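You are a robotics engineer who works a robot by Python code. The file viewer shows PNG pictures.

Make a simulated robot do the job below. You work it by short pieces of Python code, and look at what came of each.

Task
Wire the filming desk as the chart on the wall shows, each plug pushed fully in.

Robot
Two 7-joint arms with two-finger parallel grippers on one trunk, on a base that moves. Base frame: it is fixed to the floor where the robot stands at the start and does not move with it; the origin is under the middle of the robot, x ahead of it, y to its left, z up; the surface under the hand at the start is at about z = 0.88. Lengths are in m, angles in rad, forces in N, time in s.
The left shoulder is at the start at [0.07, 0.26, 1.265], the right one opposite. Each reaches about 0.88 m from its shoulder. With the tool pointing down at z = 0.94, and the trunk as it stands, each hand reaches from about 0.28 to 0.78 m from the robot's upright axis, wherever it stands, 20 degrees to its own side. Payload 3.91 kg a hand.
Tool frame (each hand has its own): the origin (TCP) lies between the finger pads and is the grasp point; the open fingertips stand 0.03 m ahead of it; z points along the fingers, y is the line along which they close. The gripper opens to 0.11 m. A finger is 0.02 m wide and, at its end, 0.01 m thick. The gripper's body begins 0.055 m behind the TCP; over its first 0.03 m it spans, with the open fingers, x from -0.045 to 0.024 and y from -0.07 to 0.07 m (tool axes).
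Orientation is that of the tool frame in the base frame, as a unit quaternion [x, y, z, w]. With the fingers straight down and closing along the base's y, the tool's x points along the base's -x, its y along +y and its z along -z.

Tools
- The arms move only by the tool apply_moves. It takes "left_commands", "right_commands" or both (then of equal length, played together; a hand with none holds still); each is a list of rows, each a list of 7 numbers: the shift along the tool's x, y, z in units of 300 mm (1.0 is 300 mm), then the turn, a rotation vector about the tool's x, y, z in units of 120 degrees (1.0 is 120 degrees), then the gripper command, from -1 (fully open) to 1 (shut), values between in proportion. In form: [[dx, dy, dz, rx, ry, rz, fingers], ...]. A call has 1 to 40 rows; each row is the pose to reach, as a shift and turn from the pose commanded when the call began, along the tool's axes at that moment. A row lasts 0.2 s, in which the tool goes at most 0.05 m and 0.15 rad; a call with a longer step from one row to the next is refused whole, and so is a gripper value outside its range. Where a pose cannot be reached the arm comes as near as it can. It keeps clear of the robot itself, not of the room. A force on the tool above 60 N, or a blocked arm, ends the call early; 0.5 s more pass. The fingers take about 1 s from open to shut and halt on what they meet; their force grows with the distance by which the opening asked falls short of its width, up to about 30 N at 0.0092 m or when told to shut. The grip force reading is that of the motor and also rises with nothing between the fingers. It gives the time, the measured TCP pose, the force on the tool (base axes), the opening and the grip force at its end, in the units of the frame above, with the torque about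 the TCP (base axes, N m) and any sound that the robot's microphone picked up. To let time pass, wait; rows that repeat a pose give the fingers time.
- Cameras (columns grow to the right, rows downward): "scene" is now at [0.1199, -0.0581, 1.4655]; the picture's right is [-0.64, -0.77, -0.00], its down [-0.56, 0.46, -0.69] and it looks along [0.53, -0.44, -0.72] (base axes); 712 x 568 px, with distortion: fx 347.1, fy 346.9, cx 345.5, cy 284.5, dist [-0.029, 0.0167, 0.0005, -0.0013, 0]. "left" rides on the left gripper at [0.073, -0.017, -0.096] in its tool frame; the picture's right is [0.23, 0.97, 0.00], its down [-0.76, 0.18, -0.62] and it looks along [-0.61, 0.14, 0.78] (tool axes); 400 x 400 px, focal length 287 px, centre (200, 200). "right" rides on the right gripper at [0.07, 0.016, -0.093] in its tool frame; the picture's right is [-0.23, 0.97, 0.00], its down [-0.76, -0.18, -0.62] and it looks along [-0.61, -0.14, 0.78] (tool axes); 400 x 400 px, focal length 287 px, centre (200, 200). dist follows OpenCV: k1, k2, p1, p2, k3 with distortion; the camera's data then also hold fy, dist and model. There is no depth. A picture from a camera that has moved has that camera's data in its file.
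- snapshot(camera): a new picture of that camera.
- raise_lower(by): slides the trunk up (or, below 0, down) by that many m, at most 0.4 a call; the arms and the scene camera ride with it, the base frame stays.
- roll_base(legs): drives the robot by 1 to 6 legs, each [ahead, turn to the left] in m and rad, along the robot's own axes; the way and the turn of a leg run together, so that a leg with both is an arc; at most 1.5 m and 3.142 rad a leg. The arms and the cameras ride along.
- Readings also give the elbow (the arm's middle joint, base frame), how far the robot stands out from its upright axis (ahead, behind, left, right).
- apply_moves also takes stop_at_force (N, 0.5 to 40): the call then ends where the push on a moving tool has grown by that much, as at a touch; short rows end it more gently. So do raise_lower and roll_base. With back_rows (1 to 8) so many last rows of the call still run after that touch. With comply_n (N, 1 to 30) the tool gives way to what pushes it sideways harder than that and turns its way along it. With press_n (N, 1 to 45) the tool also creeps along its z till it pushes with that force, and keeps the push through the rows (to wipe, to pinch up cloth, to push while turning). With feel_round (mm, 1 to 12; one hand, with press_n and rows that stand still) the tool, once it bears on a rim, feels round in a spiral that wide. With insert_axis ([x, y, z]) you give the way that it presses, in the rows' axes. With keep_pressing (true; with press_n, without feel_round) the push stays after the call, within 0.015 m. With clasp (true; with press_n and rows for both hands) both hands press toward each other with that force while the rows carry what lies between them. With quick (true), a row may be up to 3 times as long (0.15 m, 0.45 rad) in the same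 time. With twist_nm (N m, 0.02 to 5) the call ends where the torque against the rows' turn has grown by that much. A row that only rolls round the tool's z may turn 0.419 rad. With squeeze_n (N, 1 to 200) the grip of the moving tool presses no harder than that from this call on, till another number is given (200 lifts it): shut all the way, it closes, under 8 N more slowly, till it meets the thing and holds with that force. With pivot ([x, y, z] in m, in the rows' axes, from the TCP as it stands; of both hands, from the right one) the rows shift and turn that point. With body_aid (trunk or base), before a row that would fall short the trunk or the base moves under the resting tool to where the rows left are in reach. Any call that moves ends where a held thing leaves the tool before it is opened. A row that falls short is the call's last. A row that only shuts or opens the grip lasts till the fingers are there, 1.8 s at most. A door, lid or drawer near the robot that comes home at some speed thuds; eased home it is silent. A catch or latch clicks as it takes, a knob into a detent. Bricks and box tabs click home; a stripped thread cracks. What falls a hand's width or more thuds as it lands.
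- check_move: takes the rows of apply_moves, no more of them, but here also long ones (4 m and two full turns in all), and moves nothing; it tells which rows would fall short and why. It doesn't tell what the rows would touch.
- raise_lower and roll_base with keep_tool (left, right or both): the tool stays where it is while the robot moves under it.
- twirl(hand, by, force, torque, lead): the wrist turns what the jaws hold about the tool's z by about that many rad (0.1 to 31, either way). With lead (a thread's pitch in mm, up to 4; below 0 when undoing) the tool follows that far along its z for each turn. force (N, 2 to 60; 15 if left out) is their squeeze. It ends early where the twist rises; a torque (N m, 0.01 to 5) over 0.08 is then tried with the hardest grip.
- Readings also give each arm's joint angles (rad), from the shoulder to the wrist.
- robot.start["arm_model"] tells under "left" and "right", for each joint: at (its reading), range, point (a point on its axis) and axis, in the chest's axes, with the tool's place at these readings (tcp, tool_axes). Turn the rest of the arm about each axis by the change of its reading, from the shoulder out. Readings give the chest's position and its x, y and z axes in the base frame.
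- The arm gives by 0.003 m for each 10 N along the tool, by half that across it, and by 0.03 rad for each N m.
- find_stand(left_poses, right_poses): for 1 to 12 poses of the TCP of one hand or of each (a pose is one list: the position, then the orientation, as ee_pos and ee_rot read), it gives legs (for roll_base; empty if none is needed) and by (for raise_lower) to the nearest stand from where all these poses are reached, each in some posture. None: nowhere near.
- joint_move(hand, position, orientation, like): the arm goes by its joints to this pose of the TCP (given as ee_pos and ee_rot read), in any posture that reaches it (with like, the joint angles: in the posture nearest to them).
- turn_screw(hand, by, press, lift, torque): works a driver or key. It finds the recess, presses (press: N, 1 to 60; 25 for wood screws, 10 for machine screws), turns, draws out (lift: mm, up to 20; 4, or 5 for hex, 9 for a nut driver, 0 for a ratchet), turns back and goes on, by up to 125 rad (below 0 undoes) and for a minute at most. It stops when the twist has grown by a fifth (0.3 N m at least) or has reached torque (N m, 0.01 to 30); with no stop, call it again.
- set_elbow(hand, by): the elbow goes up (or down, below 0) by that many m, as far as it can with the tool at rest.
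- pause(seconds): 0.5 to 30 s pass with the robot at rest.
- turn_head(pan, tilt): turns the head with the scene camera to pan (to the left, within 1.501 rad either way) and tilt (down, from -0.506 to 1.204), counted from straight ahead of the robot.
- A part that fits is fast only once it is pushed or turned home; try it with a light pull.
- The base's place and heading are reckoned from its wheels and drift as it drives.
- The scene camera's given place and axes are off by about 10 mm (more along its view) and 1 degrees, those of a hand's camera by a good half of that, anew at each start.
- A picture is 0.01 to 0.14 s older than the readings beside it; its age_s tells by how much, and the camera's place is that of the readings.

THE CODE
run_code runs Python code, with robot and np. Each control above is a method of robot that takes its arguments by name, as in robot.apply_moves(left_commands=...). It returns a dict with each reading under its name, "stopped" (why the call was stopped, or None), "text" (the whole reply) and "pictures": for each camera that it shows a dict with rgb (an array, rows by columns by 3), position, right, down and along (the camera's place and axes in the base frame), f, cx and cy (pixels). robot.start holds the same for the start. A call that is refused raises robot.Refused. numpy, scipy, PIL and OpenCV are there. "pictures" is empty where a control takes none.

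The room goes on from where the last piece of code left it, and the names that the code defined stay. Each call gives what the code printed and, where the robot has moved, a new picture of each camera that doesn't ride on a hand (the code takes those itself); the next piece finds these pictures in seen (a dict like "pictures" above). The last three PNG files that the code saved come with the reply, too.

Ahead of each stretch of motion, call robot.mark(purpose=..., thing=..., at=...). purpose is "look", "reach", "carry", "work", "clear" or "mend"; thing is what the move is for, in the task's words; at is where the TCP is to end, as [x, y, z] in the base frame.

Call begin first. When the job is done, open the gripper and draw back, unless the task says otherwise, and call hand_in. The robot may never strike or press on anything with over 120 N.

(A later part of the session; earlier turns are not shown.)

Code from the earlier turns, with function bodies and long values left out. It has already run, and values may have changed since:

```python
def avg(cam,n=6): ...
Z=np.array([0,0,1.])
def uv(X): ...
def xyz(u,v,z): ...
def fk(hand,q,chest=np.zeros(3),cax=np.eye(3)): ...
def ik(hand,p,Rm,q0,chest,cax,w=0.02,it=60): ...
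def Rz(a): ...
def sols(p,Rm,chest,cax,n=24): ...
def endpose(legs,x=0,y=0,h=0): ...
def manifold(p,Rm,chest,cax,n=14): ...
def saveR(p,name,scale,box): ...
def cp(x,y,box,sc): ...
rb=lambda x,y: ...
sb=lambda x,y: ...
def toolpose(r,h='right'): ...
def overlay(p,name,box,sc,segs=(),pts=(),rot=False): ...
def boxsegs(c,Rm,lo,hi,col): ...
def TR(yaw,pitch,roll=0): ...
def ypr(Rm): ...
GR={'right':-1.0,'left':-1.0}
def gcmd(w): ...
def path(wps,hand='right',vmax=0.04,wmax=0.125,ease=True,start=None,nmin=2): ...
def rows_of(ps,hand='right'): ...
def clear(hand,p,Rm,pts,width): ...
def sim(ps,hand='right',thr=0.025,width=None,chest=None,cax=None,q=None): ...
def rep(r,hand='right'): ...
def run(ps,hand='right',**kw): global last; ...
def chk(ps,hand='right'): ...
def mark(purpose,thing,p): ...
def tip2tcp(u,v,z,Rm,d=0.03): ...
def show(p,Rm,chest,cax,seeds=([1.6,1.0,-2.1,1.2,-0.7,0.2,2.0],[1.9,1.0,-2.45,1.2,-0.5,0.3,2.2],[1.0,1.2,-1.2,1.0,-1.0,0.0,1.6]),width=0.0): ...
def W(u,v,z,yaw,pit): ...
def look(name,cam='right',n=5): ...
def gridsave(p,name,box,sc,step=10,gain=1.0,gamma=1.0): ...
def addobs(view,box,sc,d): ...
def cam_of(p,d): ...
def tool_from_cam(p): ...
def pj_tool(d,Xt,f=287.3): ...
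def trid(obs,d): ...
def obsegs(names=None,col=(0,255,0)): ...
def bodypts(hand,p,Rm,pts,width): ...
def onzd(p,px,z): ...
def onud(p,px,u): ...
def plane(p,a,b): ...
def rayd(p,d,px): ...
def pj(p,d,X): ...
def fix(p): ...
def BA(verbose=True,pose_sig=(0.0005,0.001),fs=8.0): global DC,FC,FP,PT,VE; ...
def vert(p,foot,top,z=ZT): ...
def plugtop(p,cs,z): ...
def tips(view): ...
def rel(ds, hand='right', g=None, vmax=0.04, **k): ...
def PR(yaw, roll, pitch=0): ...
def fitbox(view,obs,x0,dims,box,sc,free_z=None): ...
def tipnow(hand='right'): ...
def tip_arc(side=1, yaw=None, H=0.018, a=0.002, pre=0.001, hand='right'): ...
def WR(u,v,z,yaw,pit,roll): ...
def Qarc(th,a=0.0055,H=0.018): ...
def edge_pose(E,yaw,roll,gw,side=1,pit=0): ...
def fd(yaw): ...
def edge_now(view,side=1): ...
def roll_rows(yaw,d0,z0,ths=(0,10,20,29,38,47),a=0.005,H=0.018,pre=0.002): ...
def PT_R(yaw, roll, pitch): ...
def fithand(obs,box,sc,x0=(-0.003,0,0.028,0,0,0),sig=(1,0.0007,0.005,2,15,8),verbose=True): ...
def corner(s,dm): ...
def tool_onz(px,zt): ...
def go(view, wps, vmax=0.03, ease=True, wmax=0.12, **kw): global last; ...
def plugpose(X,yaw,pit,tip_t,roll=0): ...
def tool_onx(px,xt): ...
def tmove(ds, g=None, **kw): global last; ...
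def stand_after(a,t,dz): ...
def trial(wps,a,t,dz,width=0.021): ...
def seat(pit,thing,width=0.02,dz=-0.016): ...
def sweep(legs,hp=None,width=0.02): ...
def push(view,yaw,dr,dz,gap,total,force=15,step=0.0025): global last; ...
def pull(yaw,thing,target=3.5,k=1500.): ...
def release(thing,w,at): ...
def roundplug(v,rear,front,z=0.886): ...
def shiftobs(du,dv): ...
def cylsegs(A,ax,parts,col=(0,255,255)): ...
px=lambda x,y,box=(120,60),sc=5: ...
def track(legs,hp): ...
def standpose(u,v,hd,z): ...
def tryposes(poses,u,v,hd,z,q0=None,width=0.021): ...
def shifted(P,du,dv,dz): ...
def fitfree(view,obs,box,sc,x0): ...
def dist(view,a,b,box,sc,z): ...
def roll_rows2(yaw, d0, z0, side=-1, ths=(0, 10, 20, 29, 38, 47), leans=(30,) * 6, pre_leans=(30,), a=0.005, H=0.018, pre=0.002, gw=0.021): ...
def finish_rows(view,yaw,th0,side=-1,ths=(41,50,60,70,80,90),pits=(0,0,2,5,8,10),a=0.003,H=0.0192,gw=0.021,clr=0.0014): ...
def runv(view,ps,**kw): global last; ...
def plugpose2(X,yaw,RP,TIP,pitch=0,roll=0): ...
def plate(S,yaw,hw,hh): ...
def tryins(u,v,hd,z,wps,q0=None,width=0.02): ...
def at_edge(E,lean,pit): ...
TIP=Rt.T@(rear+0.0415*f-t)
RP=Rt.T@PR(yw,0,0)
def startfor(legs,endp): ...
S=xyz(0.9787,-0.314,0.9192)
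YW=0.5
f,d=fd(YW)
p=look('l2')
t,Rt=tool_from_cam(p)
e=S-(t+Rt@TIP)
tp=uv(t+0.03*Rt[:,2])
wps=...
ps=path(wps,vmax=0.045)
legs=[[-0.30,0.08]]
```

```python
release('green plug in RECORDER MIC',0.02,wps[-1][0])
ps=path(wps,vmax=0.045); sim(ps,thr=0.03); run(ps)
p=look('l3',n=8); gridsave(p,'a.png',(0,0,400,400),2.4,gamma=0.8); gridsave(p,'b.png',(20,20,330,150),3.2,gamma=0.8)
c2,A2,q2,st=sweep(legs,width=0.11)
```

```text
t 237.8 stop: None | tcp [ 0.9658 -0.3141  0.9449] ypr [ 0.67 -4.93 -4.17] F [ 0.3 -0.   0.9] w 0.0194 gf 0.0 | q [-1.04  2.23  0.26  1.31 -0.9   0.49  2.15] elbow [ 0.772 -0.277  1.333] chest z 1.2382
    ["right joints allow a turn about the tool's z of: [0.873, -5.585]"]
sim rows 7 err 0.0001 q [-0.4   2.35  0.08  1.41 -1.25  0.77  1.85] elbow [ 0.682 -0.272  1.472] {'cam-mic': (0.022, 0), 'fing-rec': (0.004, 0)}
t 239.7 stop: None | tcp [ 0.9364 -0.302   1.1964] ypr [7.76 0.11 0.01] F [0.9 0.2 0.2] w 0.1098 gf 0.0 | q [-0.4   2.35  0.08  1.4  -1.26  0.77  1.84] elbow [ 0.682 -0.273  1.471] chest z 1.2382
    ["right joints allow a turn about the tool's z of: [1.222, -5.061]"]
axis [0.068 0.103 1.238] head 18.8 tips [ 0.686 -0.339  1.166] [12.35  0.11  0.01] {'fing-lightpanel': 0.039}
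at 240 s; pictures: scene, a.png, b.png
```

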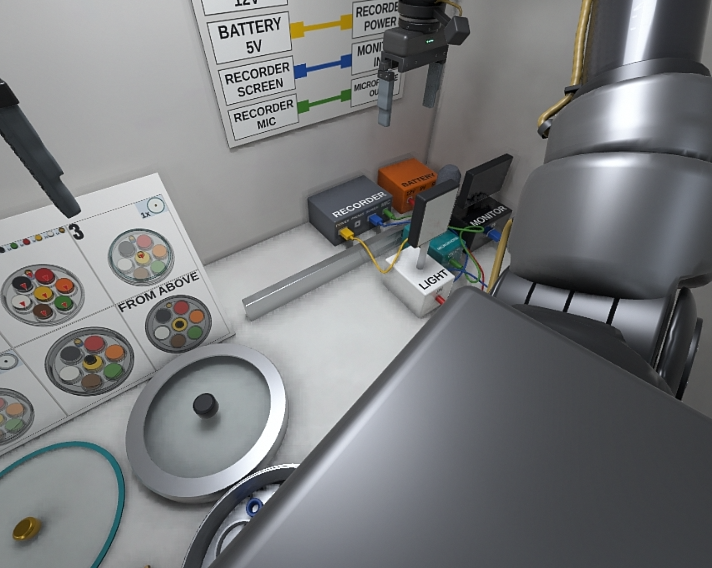

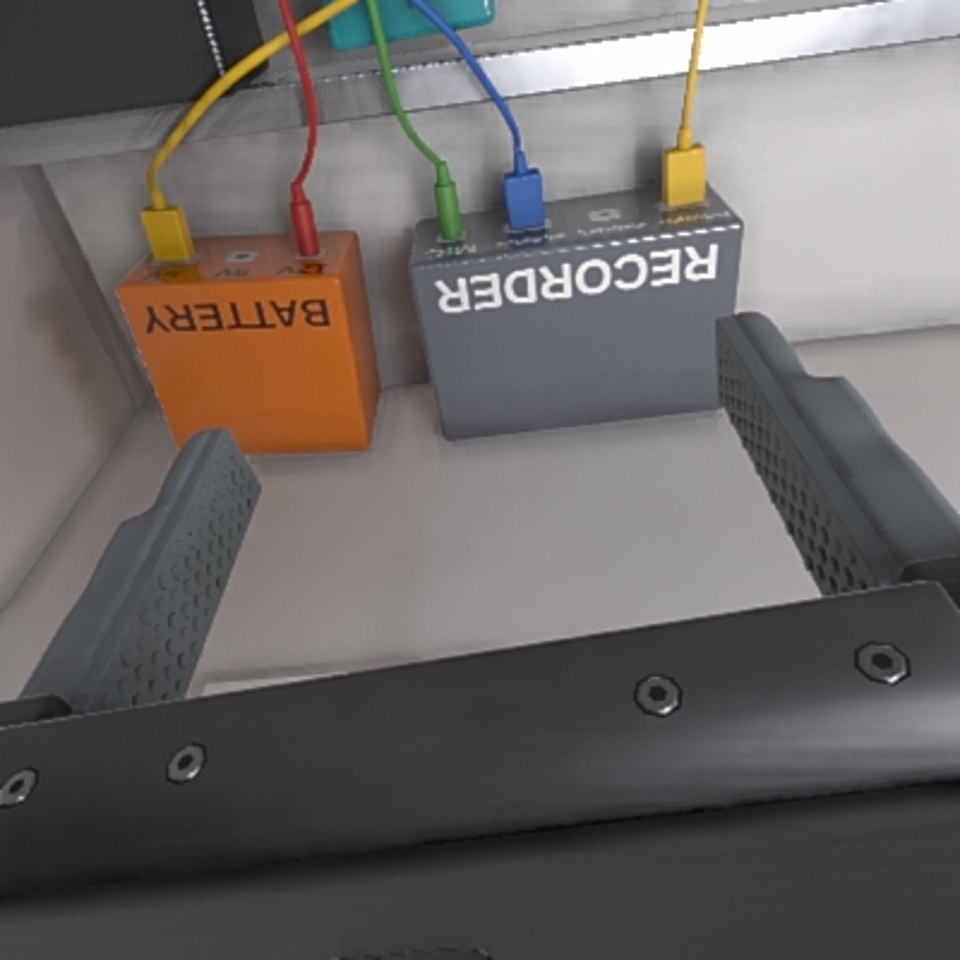

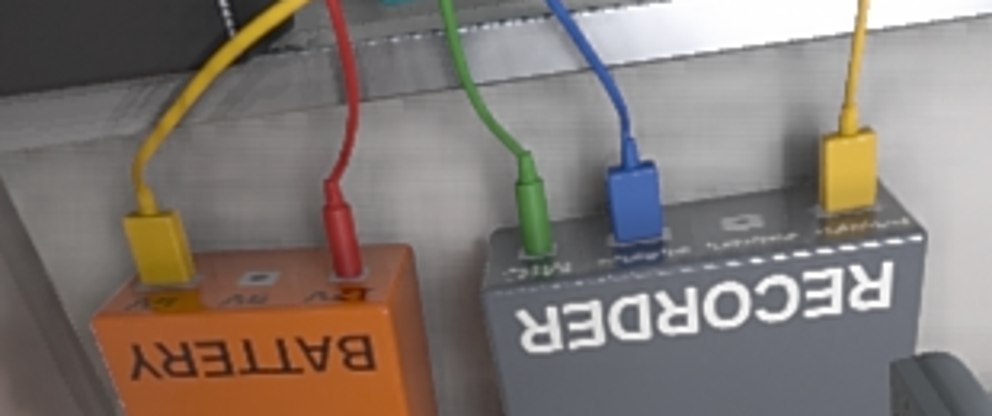

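```python
mark('clear','the filming desk',st[0])
last=robot.roll_base(legs=legs); rep(last)
p=look('l4',n=8); gridsave(p,'a.png',(0,0,400,400),2.4,gamma=0.8); gridsave(p,'b.png',(40,30,340,190),3.2,gamma=0.75)
s=avg('scene',8); gridsave(s,'c.png',(130,0,500,300),2.7,gamma=0.9)
```

```text
t 242.4 stop: None | tcp [ 0.6807 -0.3374  1.196 ] ypr [12.81  0.    0.  ] F [1.  1.3 0.1] w 0.1098 gf 0.1 | q [-0.41  2.35  0.08  1.4  -1.26  0.77  1.84] elbow [ 0.425 -0.33   1.472] chest z 1.2382
at 242 s; pictures: scene, a.png, b.png, c.png
```

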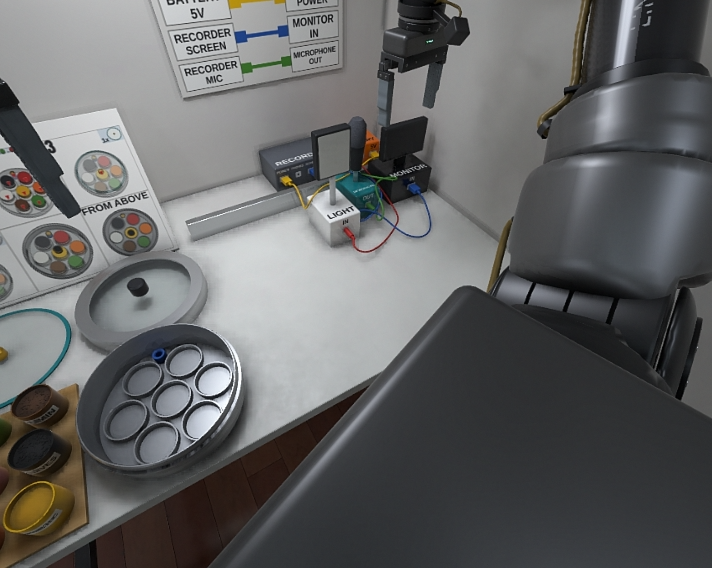

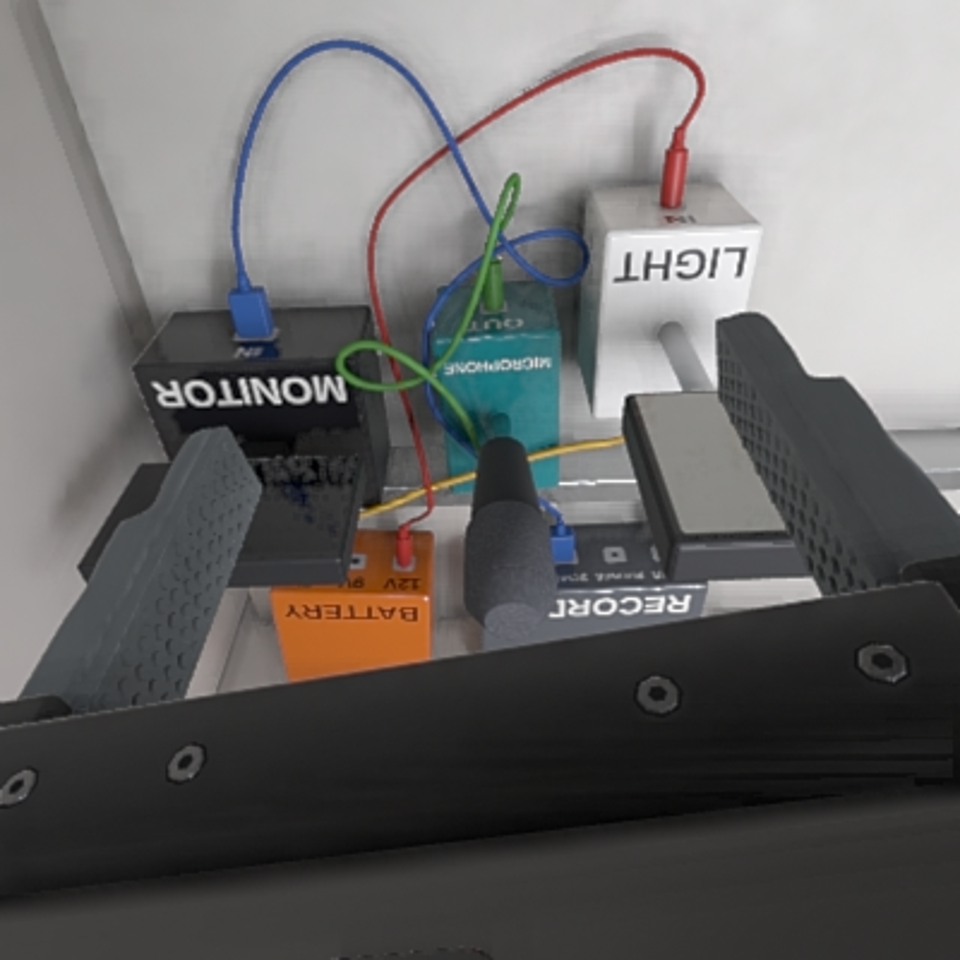

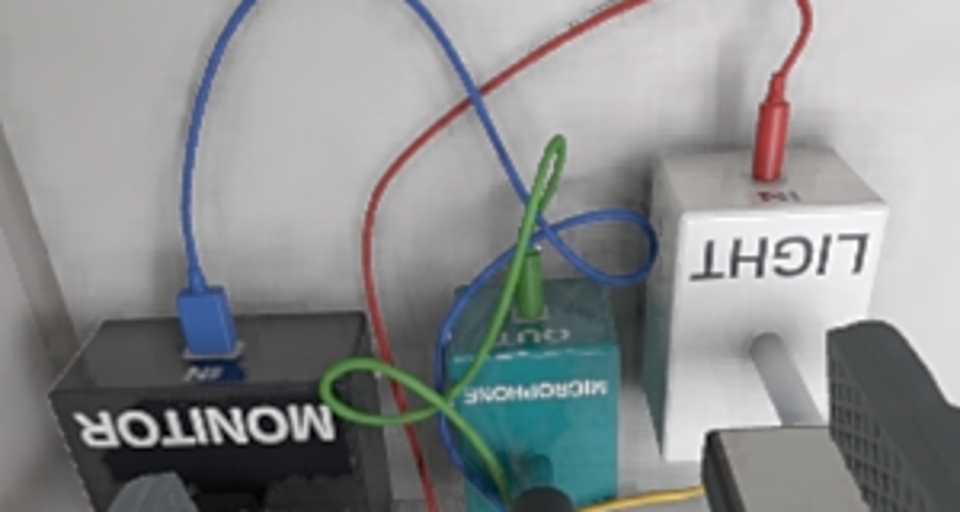

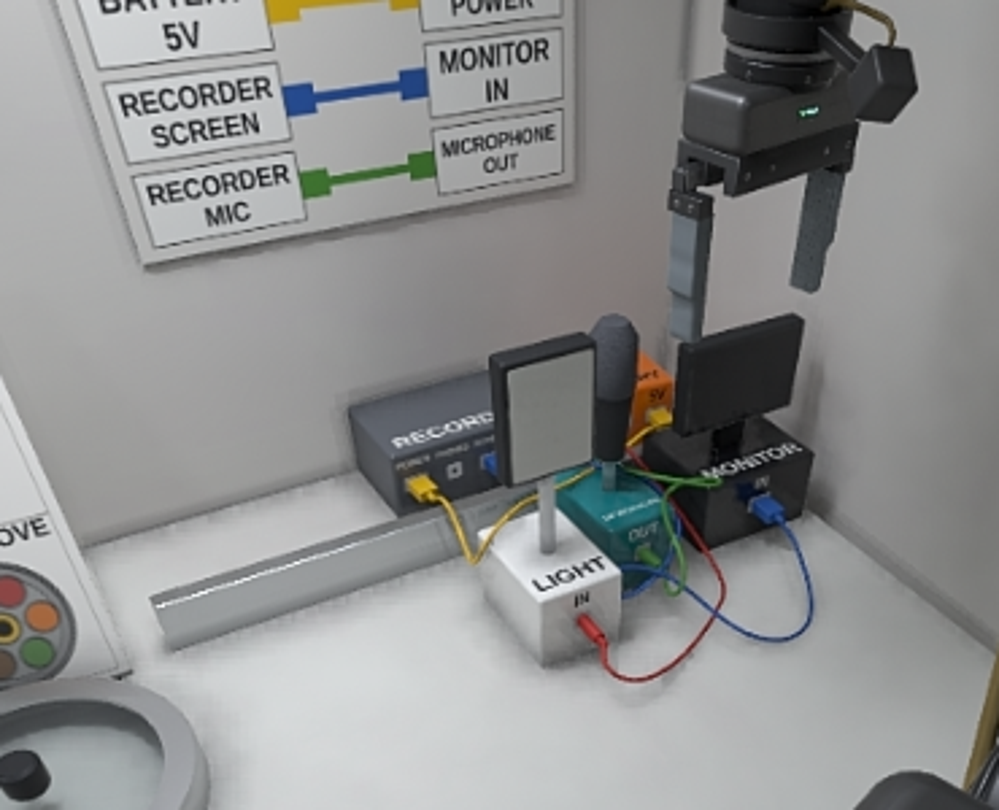

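Request:
hand_in()

```text
Handed in.
```

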